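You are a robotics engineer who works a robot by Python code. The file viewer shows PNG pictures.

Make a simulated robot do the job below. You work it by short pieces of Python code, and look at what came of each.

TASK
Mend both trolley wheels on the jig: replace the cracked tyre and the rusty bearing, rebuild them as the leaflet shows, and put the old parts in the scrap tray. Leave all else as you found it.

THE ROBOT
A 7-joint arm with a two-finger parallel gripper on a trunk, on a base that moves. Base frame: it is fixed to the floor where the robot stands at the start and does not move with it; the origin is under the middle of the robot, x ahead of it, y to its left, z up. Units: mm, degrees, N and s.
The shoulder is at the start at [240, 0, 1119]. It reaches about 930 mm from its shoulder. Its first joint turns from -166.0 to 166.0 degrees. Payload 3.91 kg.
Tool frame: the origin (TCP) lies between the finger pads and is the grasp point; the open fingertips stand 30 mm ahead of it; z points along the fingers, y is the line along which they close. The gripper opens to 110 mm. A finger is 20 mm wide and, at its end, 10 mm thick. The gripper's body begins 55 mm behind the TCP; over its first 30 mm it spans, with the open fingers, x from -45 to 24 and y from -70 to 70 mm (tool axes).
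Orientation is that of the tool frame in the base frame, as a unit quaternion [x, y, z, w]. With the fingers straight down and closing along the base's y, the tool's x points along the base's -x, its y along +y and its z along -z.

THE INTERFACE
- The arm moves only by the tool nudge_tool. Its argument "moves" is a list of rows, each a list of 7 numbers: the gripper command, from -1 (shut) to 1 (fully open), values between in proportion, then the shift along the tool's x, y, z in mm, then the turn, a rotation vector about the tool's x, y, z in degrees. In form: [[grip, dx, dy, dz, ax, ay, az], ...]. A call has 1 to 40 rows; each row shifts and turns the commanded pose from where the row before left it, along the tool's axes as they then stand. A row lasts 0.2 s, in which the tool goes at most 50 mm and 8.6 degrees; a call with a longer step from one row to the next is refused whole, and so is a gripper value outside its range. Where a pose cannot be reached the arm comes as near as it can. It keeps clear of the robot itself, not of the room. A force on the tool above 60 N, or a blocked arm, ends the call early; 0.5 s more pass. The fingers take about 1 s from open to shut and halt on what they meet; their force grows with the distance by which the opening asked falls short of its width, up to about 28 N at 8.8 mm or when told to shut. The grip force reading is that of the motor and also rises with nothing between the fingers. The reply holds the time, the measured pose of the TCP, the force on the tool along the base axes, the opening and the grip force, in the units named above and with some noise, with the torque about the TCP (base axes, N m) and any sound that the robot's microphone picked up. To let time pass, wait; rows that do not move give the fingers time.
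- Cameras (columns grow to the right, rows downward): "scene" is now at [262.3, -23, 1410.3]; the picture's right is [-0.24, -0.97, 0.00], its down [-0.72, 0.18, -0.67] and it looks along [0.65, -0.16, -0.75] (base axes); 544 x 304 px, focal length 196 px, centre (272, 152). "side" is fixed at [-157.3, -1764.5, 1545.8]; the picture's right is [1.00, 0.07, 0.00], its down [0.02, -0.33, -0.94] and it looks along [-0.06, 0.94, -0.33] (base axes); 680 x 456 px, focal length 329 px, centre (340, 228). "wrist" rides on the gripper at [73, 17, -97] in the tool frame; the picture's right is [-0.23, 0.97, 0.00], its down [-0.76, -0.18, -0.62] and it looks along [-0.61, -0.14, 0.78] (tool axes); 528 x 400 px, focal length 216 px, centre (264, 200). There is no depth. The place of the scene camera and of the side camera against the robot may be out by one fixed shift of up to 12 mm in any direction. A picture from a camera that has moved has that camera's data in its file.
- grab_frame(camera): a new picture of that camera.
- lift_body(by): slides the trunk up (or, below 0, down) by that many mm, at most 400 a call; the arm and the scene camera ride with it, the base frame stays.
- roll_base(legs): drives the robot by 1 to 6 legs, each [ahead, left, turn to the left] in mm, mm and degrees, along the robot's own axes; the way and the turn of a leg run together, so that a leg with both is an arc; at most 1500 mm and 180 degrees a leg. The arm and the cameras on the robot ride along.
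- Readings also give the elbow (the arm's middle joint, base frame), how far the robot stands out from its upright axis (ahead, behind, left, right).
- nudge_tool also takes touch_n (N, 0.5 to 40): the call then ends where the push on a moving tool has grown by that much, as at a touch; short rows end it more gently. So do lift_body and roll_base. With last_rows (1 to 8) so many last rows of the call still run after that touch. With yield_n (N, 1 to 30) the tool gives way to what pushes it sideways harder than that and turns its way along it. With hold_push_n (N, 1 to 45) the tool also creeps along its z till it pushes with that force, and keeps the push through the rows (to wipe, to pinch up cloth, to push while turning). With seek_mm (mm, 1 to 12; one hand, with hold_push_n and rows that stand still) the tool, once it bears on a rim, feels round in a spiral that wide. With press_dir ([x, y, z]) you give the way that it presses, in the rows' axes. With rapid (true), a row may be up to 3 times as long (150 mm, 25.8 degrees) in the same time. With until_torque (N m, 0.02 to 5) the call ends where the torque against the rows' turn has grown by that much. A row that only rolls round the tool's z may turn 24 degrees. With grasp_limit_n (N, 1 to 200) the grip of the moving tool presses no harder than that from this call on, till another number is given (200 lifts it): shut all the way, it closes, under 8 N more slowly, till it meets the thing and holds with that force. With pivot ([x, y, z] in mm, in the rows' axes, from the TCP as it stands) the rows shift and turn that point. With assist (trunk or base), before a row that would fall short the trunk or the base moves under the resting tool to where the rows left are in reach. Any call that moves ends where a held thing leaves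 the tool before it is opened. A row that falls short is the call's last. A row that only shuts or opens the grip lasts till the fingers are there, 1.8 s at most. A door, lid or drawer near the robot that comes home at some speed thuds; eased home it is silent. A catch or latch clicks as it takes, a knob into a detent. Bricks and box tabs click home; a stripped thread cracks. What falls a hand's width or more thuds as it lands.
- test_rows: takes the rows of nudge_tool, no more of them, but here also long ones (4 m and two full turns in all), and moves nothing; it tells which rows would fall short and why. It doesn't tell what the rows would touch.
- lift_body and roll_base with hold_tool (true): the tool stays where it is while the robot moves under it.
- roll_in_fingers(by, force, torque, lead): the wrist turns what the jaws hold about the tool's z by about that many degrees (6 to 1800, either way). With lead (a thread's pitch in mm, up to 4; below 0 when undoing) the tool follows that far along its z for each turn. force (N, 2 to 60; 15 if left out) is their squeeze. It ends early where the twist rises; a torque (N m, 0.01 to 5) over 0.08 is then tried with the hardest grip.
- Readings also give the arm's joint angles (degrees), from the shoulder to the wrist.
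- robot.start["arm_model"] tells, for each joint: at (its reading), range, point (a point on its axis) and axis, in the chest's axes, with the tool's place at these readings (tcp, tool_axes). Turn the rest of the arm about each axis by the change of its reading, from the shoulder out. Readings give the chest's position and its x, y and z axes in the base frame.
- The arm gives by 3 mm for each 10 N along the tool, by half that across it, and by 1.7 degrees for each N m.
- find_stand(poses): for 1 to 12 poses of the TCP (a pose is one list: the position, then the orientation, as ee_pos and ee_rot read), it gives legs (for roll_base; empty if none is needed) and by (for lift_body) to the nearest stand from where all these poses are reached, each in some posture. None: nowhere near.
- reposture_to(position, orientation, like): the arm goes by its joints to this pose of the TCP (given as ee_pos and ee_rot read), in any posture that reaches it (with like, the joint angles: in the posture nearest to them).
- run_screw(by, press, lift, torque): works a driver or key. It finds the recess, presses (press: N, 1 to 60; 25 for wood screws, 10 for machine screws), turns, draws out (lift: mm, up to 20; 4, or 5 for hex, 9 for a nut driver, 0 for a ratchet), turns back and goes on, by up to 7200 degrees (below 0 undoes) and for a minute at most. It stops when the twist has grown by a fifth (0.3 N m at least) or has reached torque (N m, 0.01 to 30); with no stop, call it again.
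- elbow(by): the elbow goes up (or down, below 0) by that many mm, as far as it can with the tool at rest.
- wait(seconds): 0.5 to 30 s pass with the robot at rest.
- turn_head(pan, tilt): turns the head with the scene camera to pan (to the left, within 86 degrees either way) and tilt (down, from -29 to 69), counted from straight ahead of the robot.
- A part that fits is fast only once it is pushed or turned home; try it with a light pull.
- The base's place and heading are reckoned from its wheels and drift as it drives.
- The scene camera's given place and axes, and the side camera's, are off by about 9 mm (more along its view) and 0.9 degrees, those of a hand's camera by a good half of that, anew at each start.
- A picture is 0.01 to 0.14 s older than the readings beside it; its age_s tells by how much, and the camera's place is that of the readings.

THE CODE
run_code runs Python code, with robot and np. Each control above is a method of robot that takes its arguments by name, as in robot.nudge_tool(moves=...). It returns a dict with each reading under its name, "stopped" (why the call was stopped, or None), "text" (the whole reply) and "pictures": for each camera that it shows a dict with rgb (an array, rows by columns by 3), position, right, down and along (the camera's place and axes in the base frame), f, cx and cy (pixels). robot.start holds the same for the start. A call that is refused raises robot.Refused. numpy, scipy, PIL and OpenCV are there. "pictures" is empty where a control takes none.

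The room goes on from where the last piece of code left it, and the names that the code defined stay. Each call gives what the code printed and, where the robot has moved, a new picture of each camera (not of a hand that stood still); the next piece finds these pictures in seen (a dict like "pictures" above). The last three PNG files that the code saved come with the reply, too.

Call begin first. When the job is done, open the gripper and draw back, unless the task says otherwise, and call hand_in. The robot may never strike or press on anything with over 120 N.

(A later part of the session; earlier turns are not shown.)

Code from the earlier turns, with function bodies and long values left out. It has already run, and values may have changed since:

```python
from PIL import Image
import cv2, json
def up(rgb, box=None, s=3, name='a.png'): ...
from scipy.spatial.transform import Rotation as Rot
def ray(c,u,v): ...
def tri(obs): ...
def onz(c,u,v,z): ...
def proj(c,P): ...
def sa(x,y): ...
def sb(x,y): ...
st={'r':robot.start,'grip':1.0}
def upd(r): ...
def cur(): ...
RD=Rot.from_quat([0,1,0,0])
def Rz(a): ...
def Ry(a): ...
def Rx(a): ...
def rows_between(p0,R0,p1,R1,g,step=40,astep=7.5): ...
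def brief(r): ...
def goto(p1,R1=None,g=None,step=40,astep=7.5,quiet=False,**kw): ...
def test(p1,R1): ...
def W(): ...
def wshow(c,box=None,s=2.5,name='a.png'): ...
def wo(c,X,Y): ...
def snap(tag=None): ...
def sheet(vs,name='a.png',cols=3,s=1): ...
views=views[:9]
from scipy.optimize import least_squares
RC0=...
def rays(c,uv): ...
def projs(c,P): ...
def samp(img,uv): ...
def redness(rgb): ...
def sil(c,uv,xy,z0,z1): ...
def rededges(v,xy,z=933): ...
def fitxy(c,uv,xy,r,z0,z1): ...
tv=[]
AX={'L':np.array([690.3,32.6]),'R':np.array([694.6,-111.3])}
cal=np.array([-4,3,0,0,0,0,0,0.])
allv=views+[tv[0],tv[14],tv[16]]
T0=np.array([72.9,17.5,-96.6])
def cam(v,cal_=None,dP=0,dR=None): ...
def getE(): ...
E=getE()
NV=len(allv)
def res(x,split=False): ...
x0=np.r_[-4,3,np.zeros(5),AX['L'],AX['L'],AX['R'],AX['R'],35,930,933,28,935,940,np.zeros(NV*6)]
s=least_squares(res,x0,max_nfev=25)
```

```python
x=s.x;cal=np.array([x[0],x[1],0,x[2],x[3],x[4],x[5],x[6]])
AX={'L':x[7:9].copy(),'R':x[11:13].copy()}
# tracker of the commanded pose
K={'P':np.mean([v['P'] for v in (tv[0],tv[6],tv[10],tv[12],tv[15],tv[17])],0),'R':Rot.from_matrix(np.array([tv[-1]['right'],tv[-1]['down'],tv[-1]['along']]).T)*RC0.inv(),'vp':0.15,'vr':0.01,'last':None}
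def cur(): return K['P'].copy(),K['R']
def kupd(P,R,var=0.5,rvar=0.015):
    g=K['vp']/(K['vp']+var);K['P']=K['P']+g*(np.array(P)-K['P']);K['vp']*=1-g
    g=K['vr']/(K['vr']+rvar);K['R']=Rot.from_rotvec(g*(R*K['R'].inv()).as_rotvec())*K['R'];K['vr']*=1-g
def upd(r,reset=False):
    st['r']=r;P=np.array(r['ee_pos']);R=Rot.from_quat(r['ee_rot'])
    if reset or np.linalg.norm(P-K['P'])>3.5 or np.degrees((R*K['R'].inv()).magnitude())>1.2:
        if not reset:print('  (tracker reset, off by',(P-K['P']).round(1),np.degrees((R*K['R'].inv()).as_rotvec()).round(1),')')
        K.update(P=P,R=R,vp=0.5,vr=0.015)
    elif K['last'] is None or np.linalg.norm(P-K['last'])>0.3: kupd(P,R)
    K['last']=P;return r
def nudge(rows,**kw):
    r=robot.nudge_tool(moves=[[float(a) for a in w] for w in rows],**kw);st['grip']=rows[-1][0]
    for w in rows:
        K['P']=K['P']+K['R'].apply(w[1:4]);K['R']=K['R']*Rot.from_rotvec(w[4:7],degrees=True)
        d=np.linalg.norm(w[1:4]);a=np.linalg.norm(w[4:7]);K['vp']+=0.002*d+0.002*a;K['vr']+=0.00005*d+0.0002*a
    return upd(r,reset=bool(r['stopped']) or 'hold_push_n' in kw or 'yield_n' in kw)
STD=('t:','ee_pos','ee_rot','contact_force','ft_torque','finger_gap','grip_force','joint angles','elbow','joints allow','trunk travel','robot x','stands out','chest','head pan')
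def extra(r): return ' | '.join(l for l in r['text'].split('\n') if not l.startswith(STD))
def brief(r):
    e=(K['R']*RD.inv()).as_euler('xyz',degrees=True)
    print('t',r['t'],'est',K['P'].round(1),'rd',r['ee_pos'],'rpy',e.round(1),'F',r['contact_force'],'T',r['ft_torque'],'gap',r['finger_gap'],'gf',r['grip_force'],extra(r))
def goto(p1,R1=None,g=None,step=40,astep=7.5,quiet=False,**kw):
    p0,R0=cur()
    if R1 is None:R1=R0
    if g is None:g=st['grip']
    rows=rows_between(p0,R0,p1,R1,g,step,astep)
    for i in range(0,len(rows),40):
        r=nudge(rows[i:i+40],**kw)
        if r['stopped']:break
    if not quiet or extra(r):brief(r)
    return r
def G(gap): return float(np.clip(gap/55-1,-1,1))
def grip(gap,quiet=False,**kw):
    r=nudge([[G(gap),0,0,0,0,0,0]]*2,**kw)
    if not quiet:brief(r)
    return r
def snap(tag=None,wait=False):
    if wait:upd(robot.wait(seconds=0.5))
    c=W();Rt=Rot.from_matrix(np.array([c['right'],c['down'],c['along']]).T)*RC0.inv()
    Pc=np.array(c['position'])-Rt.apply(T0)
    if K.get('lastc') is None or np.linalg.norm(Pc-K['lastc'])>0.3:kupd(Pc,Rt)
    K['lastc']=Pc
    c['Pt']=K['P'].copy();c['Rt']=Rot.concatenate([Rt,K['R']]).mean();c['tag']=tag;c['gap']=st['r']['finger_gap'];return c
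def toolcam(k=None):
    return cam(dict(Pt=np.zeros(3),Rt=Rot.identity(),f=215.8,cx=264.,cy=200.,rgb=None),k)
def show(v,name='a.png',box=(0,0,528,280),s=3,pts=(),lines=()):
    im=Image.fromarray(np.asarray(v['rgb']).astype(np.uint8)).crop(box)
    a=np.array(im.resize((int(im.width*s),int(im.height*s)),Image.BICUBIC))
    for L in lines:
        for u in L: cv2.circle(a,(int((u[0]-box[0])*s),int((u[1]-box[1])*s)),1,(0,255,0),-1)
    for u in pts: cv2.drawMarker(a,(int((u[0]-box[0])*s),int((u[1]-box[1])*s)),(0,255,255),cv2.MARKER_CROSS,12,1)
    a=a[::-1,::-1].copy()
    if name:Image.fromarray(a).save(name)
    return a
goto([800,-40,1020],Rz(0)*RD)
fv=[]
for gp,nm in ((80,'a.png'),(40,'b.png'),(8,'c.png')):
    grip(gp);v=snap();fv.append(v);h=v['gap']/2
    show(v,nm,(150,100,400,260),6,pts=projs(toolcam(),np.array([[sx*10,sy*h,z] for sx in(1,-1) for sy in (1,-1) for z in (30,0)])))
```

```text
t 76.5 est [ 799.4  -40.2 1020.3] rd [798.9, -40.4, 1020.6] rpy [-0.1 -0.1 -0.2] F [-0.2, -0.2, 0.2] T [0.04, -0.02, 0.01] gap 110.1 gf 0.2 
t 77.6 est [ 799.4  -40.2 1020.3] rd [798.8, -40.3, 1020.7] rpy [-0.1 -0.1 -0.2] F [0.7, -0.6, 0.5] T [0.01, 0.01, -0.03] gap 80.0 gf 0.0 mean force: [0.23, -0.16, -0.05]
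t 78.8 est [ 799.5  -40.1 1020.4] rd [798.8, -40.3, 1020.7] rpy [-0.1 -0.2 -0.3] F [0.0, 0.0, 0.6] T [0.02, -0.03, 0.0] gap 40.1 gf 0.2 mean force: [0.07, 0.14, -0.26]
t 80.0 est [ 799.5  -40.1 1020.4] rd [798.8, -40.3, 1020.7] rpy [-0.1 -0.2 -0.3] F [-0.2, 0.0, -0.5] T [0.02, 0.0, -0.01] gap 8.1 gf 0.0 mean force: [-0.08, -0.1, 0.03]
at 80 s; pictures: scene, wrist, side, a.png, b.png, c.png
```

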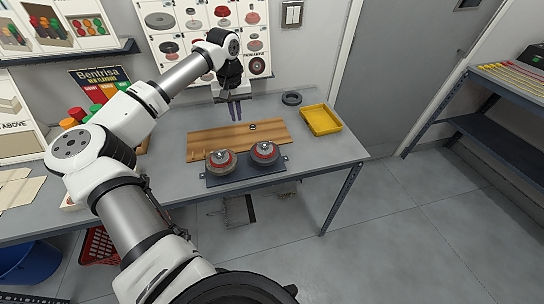

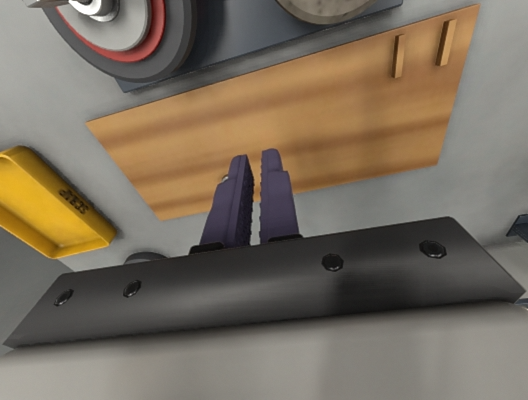

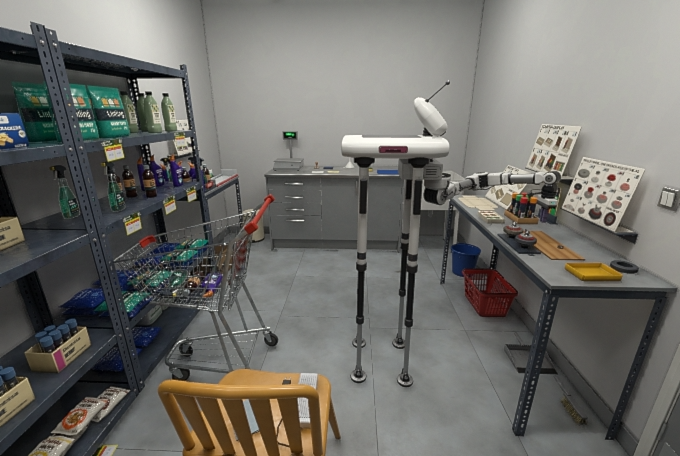

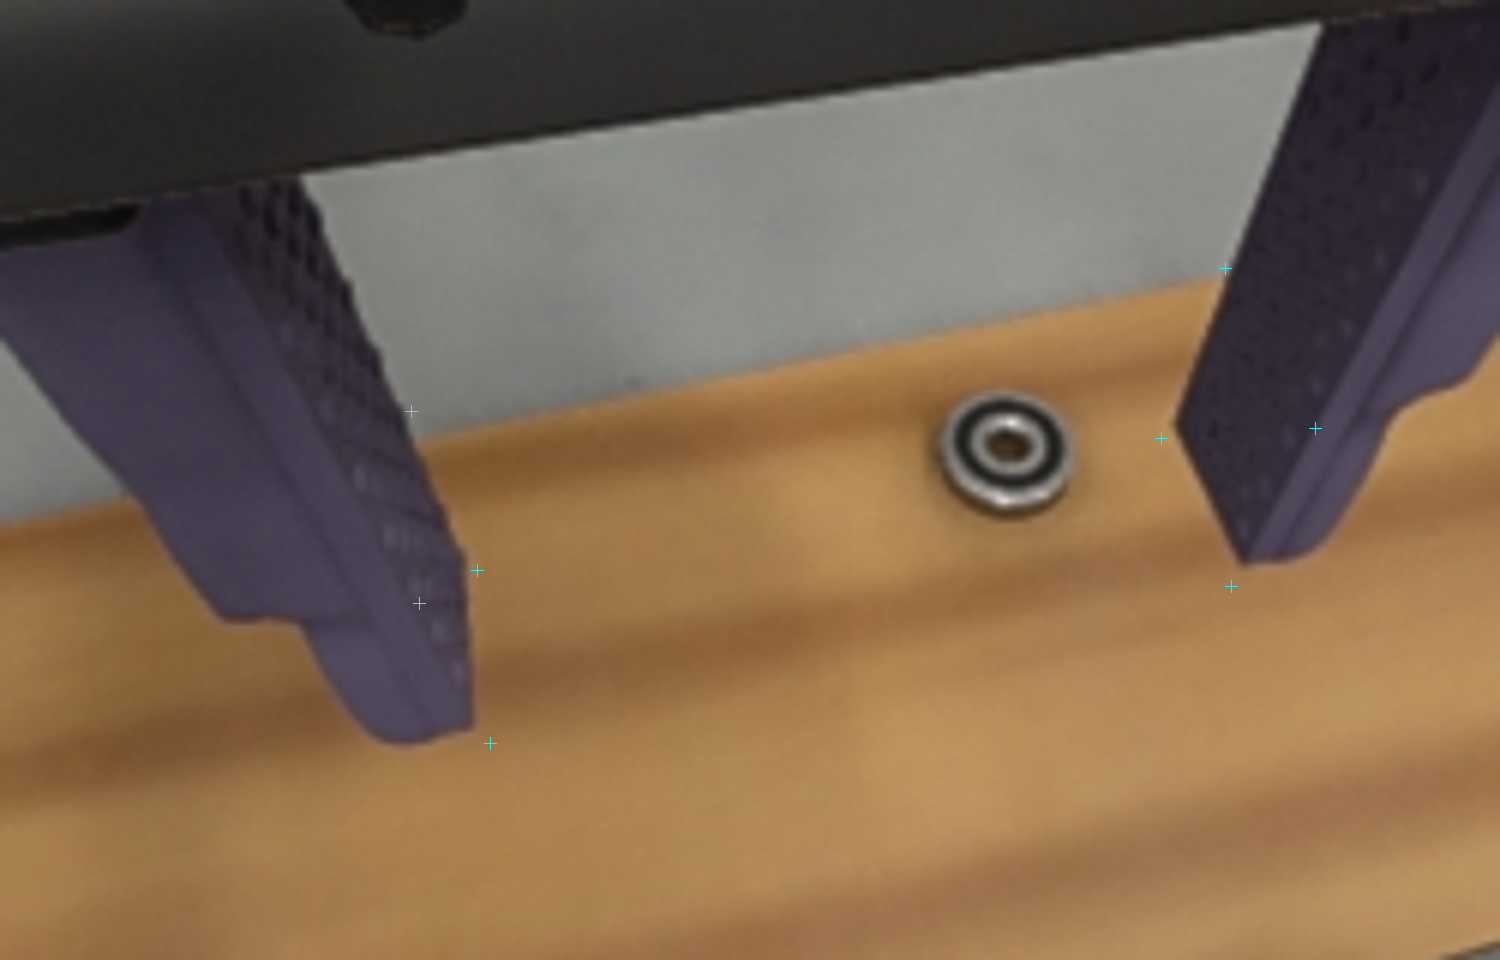

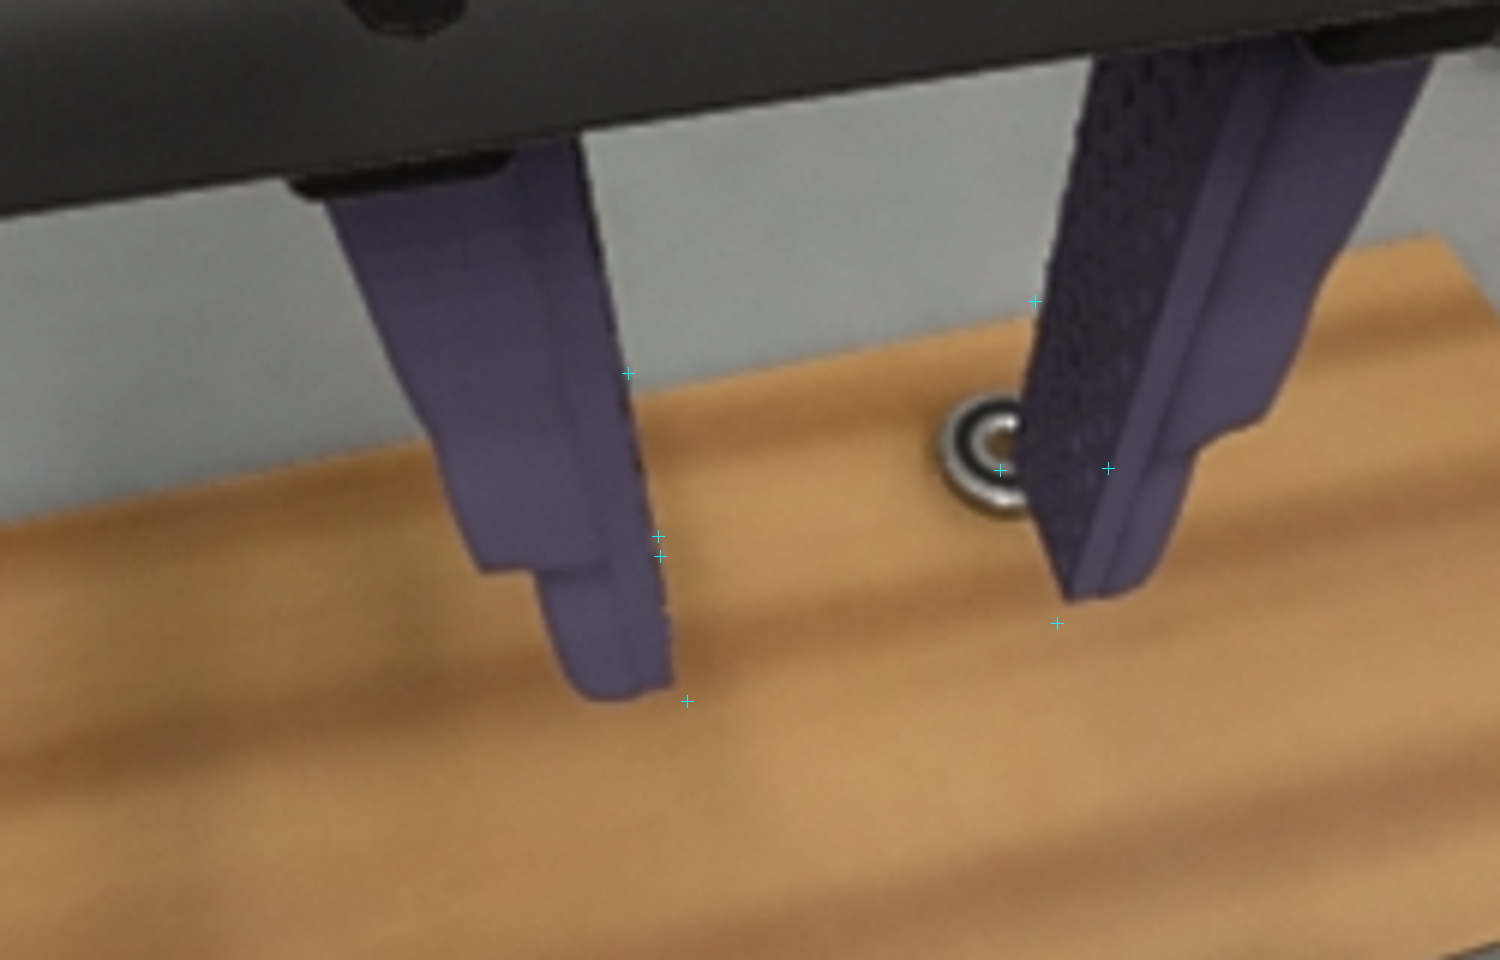

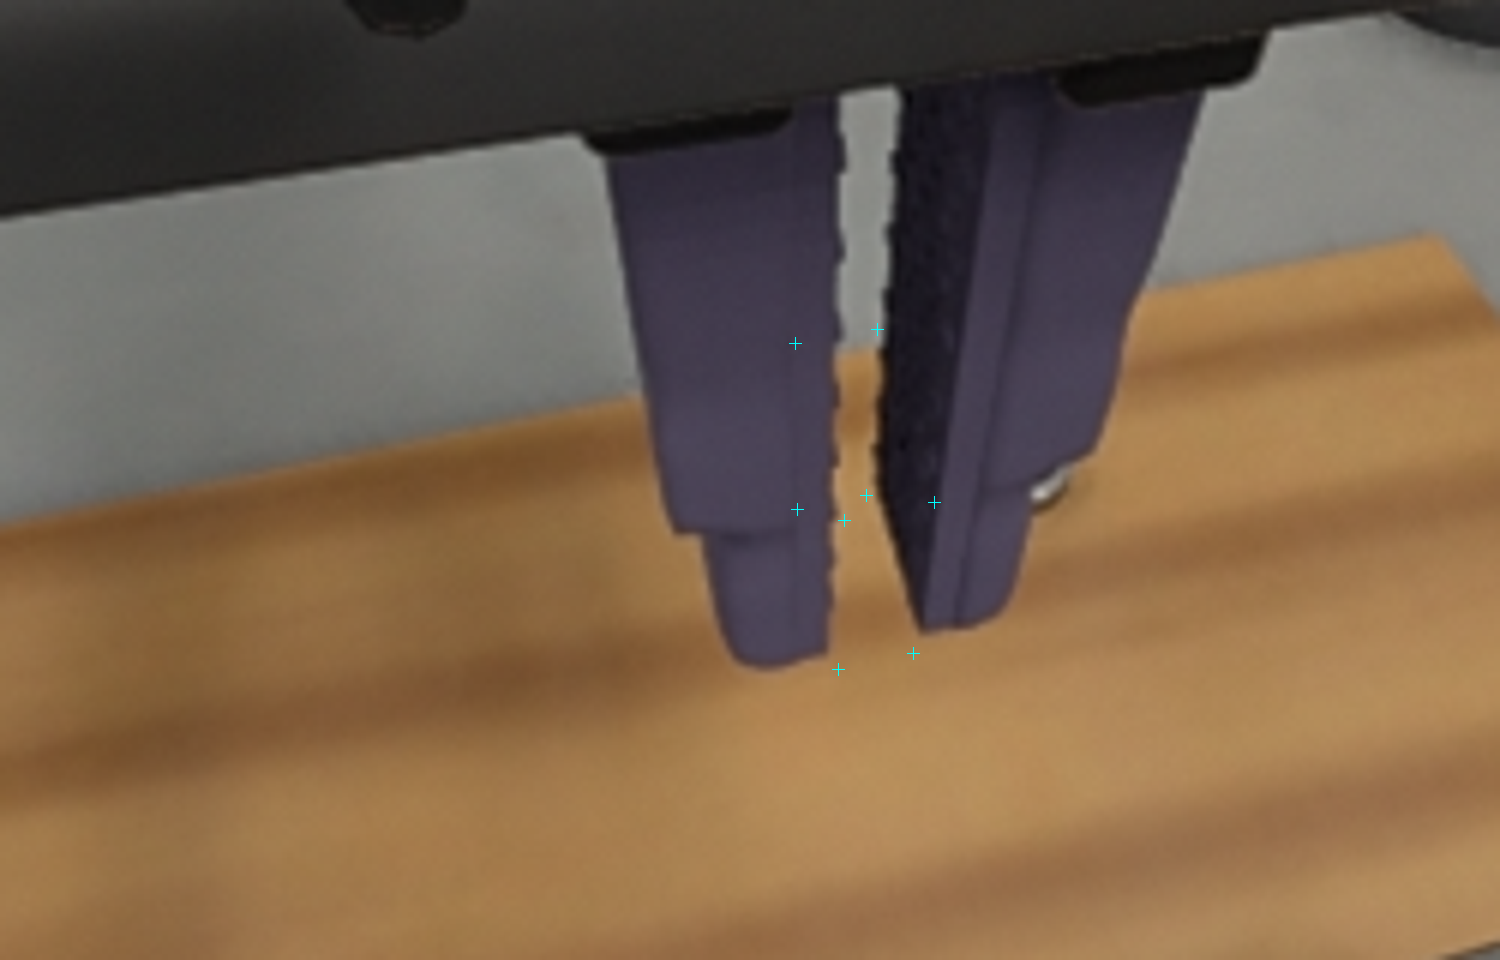

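```python
def px(X,Y,box=(0,0,528,280),s=3): return np.array([box[2]-X/s,box[3]-Y/s])
B=(150,100,400,260)
ob=[(80,1,1,473,727),(80,-1,1,464,552),(80,1,-1,1243,564),(80,-1,-1,1176,422),(40,1,1,674,686),(40,1,-1,1069,603),(8,1,1,826,653),(8,1,-1,921,632)]
def rf(x): return np.concatenate([projs(toolcam(),[x[0]+sx*x[3],x[1]+sy*(g/2+x[4]),x[2]])[0]-px(X,Y,B,6) for g,sx,sy,X,Y in ob])
q=least_squares(rf,[0,0,30,10,0]);print(q.x.round(2),q.fun.round(2))
def trif(obs):
    A=np.zeros((3,3));b=np.zeros(3);L=[]
    for v,uv in obs:
        c=cam(v);d=rays(c,np.array([uv],float))[0];d/=np.linalg.norm(d);o=c['position'];M=np.eye(3)-np.outer(d,d);A+=M;b+=M@o;L.append((o,d))
    x=np.linalg.solve(A,b);return x.round(2),[round(float(np.linalg.norm(np.cross(x-o,d))),1) for o,d in L]
def atz(v,uv,z):
    c=cam(v);d=rays(c,np.atleast_2d(np.array(uv,float)));o=c['position'];return (o+d*((z-o[2])/d[:,2])[:,None]).squeeze()
goto([830,0,915],RD)
r=goto([830,0,885],RD,step=2,touch_n=3)
print(r['text'])
r=upd(robot.wait(seconds=1));brief(r)
```

```text
[-0.75 -0.01 27.26  9.89  1.1 ] [-0.15  0.06  0.27 -0.57 -0.18 -0.21  0.45  0.42  0.08  0.2   0.1   0.15 -0.22  0.07 -0.28 -0.1 ]
t 81.1 est [829.7   0.1 914.9] rd [829.3, 0.3, 914.7] rpy [0.  0.1 0. ] F [-0.6, -0.1, -0.3] T [-0.01, -0.02, 0.01] gap 8.1 gf 0.1 
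t 83.7 est [830.1  -1.1 898.2] rd [830.1, -1.1, 898.2] rpy [0.  0.1 0.1] F [0.1, 0.0, 0.6] T [-0.01, -0.01, 0.0] gap 8.1 gf 0.1 stopped in row 11: the force on the tool changed by as much as was asked; the commanded pose now lies on the row's line, as far along as the tool got
t: 83.7
ee_pos: [830.1, -1.1, 898.2]
ee_rot: [-0.001, 1.0, 0.0, -0.001]
contact_force: [0.1, 0.0, 0.6]
ft_torque: [-0.01, -0.01, 0.0]
finger_gap: 8.1
grip_force: 0.1
joint angles: [-40.8, 87.6, 88.7, 81.7, 92.5, 91.1, 139.1]
elbow: [533.3, 208.3, 1098.0]
joints allow a turn about the tool's z of: [30.0, -310.0]
trunk travel left (down, up): [-628.0, 55.0]
robot x, y, heading: [-0.6, 1.9, 0.1]
stands out: [882.0, 340.0, 340.0, 340.0]
chest position: [140.1, 0.1, 1112.9]
chest axes: [[1.0, 0.0, 0.0], [0.0, 1.0, 0.0], [0.0, 0.0, 1.0]]
head pan, tilt: [-14.0, 48.2]
stopped in row 11: the force on the tool changed by as much as was asked; the commanded pose now lies on the row's line, as far along as the tool got
t 84.7 est [830.1  -1.1 898.2] rd [830.2, -1.1, 898.2] rpy [0.  0.1 0.1] F [-0.3, -0.3, -0.3] T [0.02, 0.01, 0.03] gap 8.1 gf 0.0 mean force: [0.16, 0.06, 0.02]
at 85 s; pictures: scene, wrist, side
```

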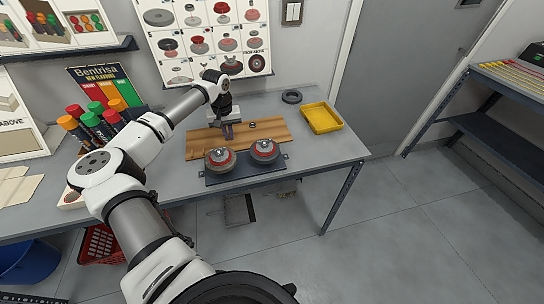

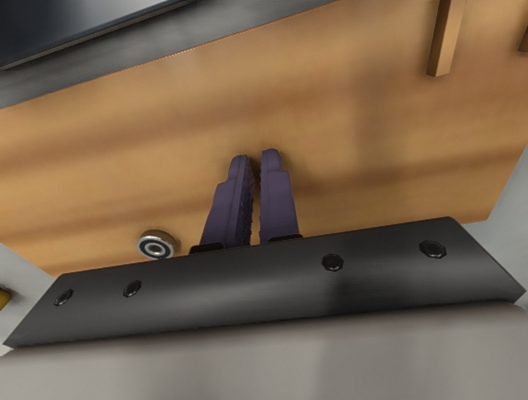

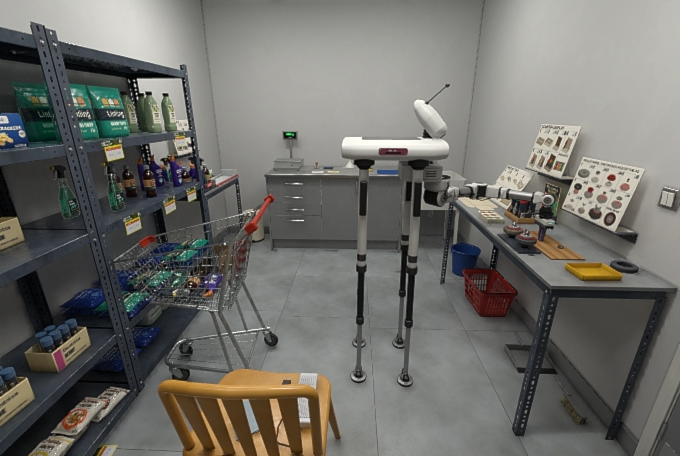

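```python
def meanF(r):
    for l in r['text'].split('\n'):
        if l.startswith('mean force'): return np.array(json.loads(l.split(':')[1]))
    return np.array(r['contact_force'])
def nudge(rows,**kw):
    r=robot.nudge_tool(moves=[[float(a) for a in w] for w in rows],**kw);st['grip']=rows[-1][0]
    P0,R0=cur();path=[(P0,R0)]
    for w in rows:
        K['P']=K['P']+K['R'].apply(w[1:4]);K['R']=K['R']*Rot.from_rotvec(w[4:7],degrees=True);path.append(cur())
        d=np.linalg.norm(w[1:4]);a=np.linalg.norm(w[4:7]);K['vp']+=0.002*d+0.002*a;K['vr']+=0.00005*d+0.0002*a
    if r['stopped'] and "on the row's line" in r['text'] and np.linalg.norm(K['P']-P0)>1e-6 and (K['R']*R0.inv()).magnitude()<0.02 and 'last_rows' not in kw:
        u=(K['P']-P0)/np.linalg.norm(K['P']-P0);K['P']=P0+u*((np.array(r['ee_pos'])-P0)@u);K['vp']=max(K['vp'],.25)
        st['r']=r;K['last']=np.array(r['ee_pos']);return r
    return upd(r,reset=bool(r['stopped']) or 'hold_push_n' in kw or 'yield_n' in kw)
def stepz(dz,n=3):
    "shift along base z by dz, then stand and give the mean force"
    d=K['R'].inv().apply([0,0,dz]);g=st['grip']
    r=nudge([[g,*d,0,0,0]]+[[g,0,0,0,0,0,0]]*n);return meanF(r)
for i in range(8):
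    F=stepz(-0.5);print(K['P'].round(2),st['r']['ee_pos'],F)
    if F[2]>6:break
goto(K['P']+[0,0,15])
```

```text
[830.1  -1.1 897.7] [830.1, -1.1, 898.2] [-0.11 -0.02  1.62]
[830.1  -1.1 897.2] [830.1, -1.1, 898.2] [0.7  0.11 2.51]
[830.1  -1.1 896.7] [830.1, -1.1, 898.2] [0.33 0.23 4.44]
[830.1  -1.1 896.2] [830.1, -1.1, 898.2] [-0.18  0.16  4.3 ]
[830.1  -1.1 895.7] [830.1, -1.1, 898.2] [0.1  0.21 5.88]
[830.1  -1.1 895.2] [830.1, -1.1, 898.2] [-0.1  0.4  6. ]
[830.1  -1.1 894.7] [830.1, -1.1, 898.2] [-0.17  0.02  8.49]
t 91.6 est [829.4  -0.4 909.5] rd [828.7, 0.2, 909.3] rpy [0.  0.1 0.1] F [0.5, -0.2, 0.0] T [0.0, 0.0, 0.0] gap 8.1 gf 0.2
at 92 s; pictures: scene, wrist, side
```

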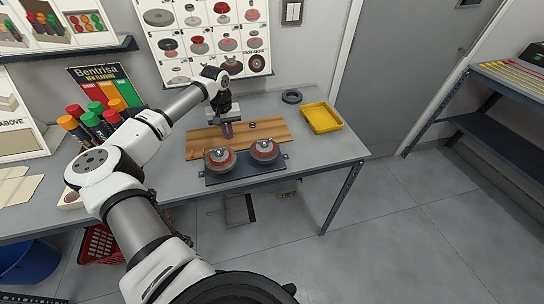

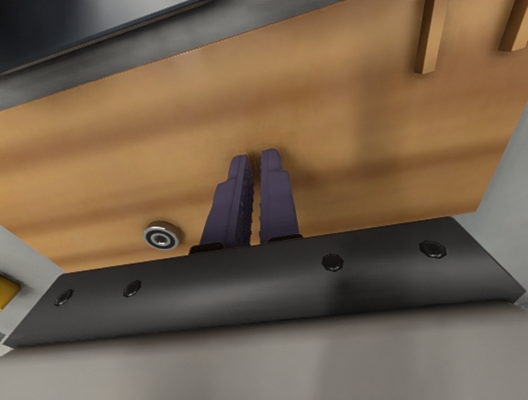

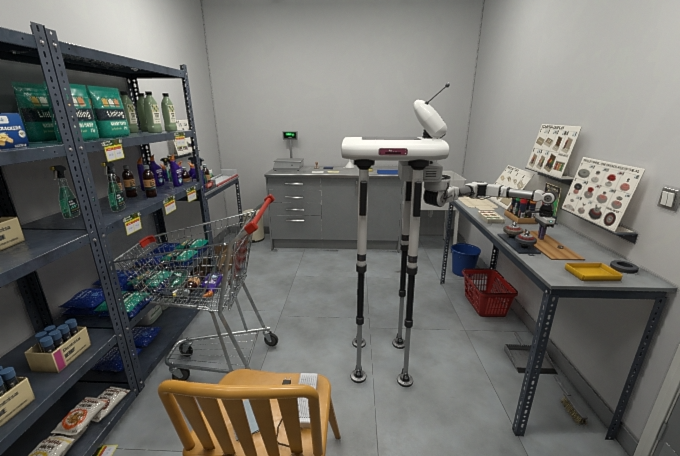

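```python
ZB=898.0
goto([830,0,1030],g=1)
goto([620,25,1030],RD)
test([615,20,965],Ry(-45)*RD)
goto([615,20,1030],Ry(-45)*RD)
goto([615,20,965],Ry(-45)*RD)
sL=snap(wait=True);show(sL,'a.png',(150,80,400,260),6)
goto([610,-122,965],Ry(-45)*RD)
sR=snap(wait=True);show(sR,'b.png',(150,80,400,260),6)
```

```text
t 93.1 est [ 830.4    0.1 1029. ] rd [830.9, 0.2, 1028.0] rpy [0.1 0.1 0. ] F [0.2, -0.7, 0.3] T [0.03, 0.01, 0.03] gap 109.6 gf 0.0 
t 94.8 est [ 619.1   25.2 1029.7] rd [618.4, 25.4, 1029.5] rpy [ 0.  -0.1  0. ] F [-0.3, -0.2, -0.2] T [-0.01, 0.01, -0.01] gap 109.6 gf 0.0 
would fall short: row 5, 6 (row 5: joint 4 at its end (1 is at the shoulder); short by 9.0 mm and 6.0 degrees; the last pose is in reach with the trunk moved by -200.0 mm; with assist the robot looks for a place from which the rows are in reach)
  (tracker reset, off by [ 2.5  0.8 -0.5] [-0.1 10.6  0.3] )
t 96.1 est [ 617.5   20.8 1029.5] rd [617.5, 20.8, 1029.5] rpy [ -0.1 -34.4   0.4] F [0.0, -0.7, -0.1] T [-0.01, 0.03, 0.03] gap 109.6 gf 0.0 out of reach, approached as far as the arm can: row 5 (row 5: joint 4 at its end (1 is at the shoulder); short by 2.0 mm and 3.0 degrees)
  (tracker reset, off by [ 3.9  0.4 65.3] [-0.2 10.7  0.2] )
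t 96.5 est [ 618.9   20.4 1030.3] rd [618.9, 20.4, 1030.3] rpy [ -0.2 -34.3   0.3] F [-0.1, 0.6, -0.2] T [0.0, -0.01, 0.0] gap 109.6 gf 0.1 out of reach, approached as far as the arm can: row 1 (row 1: joint 4 at its end (1 is at the shoulder); short by 31.0 mm and 5.0 degrees)
  (tracker reset, off by [  9.4 139.2  64.3] [ 0.3 10.1  0.2] )
t 97.6 est [ 619.4   17.2 1029.3] rd [619.4, 17.2, 1029.3] rpy [  0.4 -34.9   0. ] F [0.3, 0.6, -0.1] T [0.01, 0.01, -0.01] gap 109.6 gf 0.0 out of reach, approached as far as the arm can: row 1 (row 1: joint 4 at its end (1 is at the shoulder); short by 35.0 mm and 3.0 degrees)
at 98 s; pictures: scene, wrist, side, a.png, b.png
```

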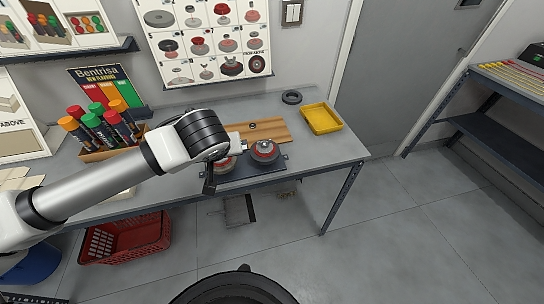

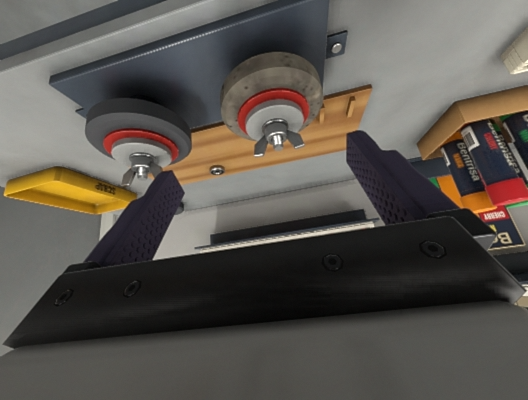

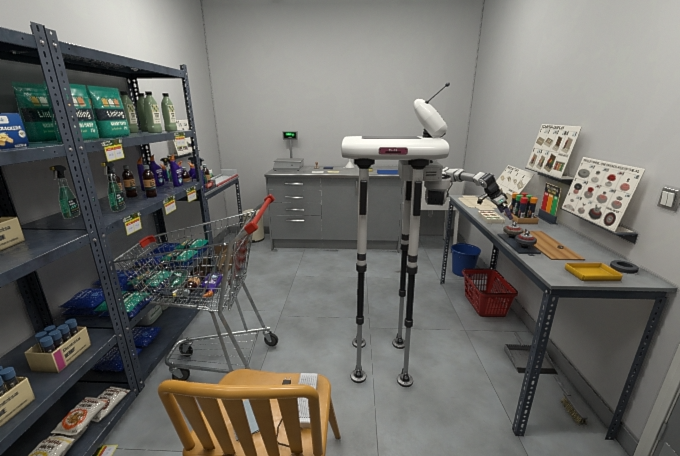

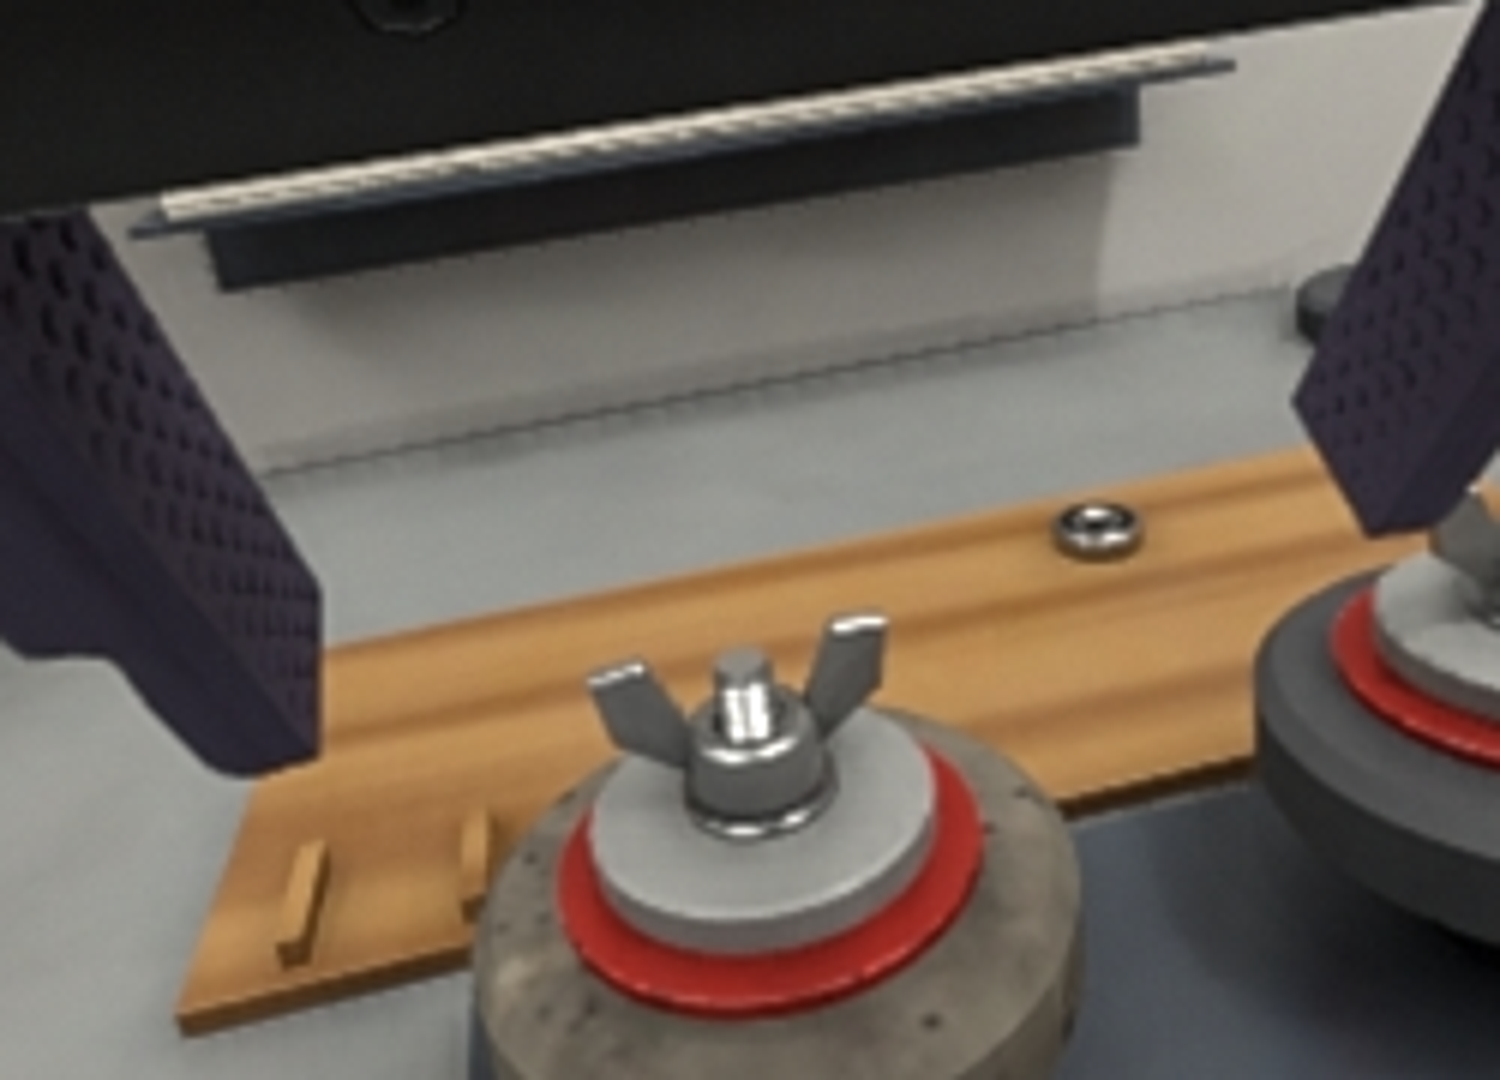

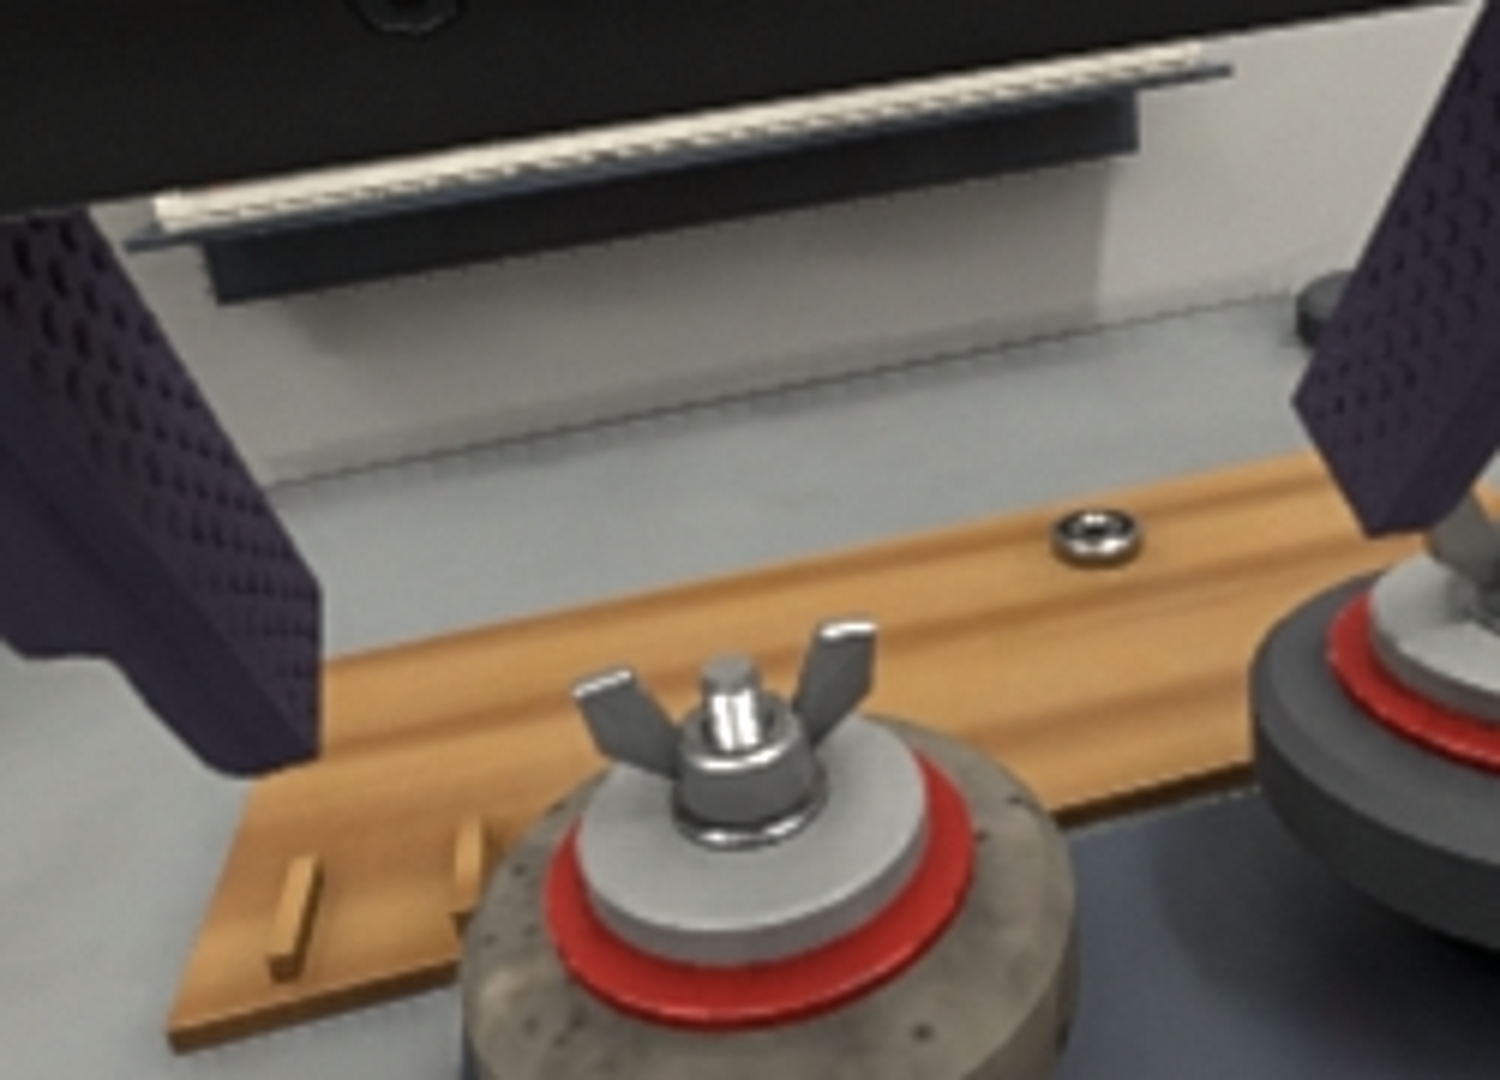

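```python
class Halt(Exception):pass
def goto(p1,R1=None,g=None,step=40,astep=7.5,quiet=False,ok=False,**kw):
    p0,R0=cur()
    if R1 is None:R1=R0
    if g is None:g=st['grip']
    rows=rows_between(p0,R0,p1,R1,g,step,astep)
    for i in range(0,len(rows),40):
        r=nudge(rows[i:i+40],**kw)
        if r['stopped'] or 'out of reach' in r['text']:break
    if not quiet or extra(r):brief(r)
    if not ok and ('out of reach' in r['text'] or (r['stopped'] and 'touch_n' not in kw and 'until_torque' not in kw)):raise Halt(extra(r))
    return r
goto([690,0,1050],RD)
goto([694,-200,1050],Rz(90)*RD)
Rs=Rz(90)*Ry(-50)*RD
test([710,-185,965],Rs)
```

```text
t 99.6 est [ 689.5    0.3 1050.1] rd [689.0, 0.6, 1050.2] rpy [-0.1  0.3 -0.1] F [0.3, 0.5, -0.4] T [-0.02, 0.01, 0.02] gap 109.6 gf 0.1 
t 102.7 est [ 694.1 -201.2 1050. ] rd [694.1, -202.0, 1050.0] rpy [-0.1 -0.  89.9] F [0.7, -0.3, -0.4] T [-0.01, 0.01, 0.0] gap 109.6 gf 0.0 
every row is in reach
at 103 s; pictures: scene, wrist, side
```

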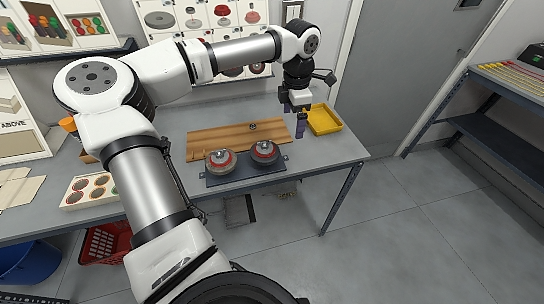

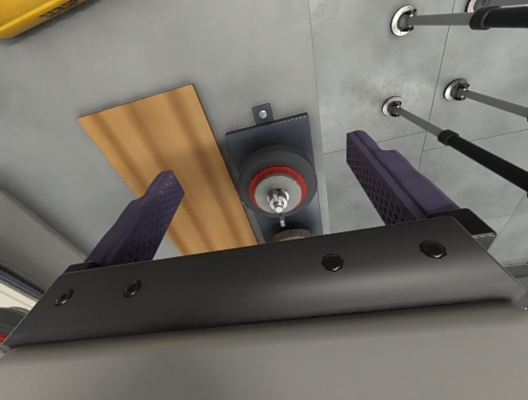

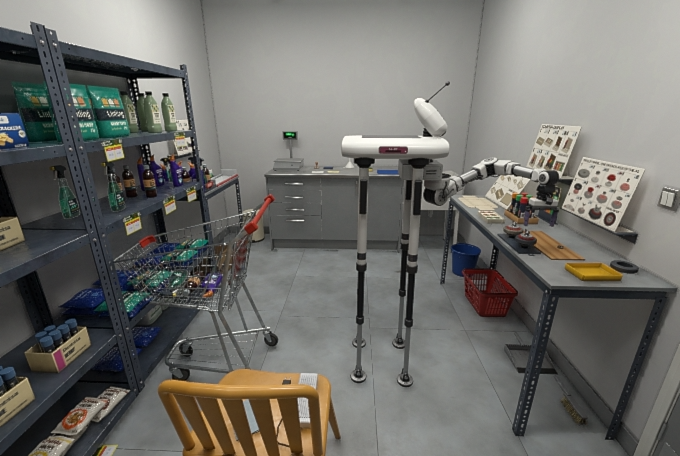

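```python
goto([696,-195,1030],Rs)
goto([696,-190,975],Rs)
s1=snap(wait=True);show(s1,'a.png',(170,30,370,190),7)
goto([696,-205,945],Rs)
s2=snap(wait=True);show(s2,'b.png',(170,60,370,220),7)
```

```text
t 104.6 est [ 696.5 -194.2 1029.6] rd [697.0, -193.4, 1029.2] rpy [ -0.1 -49.9  90.1] F [0.2, -0.2, 0.7] T [-0.01, -0.02, 0.02] gap 109.6 gf 0.0 
t 105.5 est [ 695.5 -190.   975.5] rd [694.7, -190.1, 976.3] rpy [ -0.  -49.9  90.1] F [0.1, -0.3, 0.1] T [0.01, 0.03, -0.03] gap 109.6 gf 0.0 
t 106.7 est [ 696.2 -205.   944.8] rd [696.7, -205.0, 944.3] rpy [ -0. -50.  90.] F [0.7, 0.0, -0.1] T [0.0, 0.01, 0.01] gap 109.6 gf 0.1
at 107 s; pictures: scene, wrist, side, a.png, b.png
```

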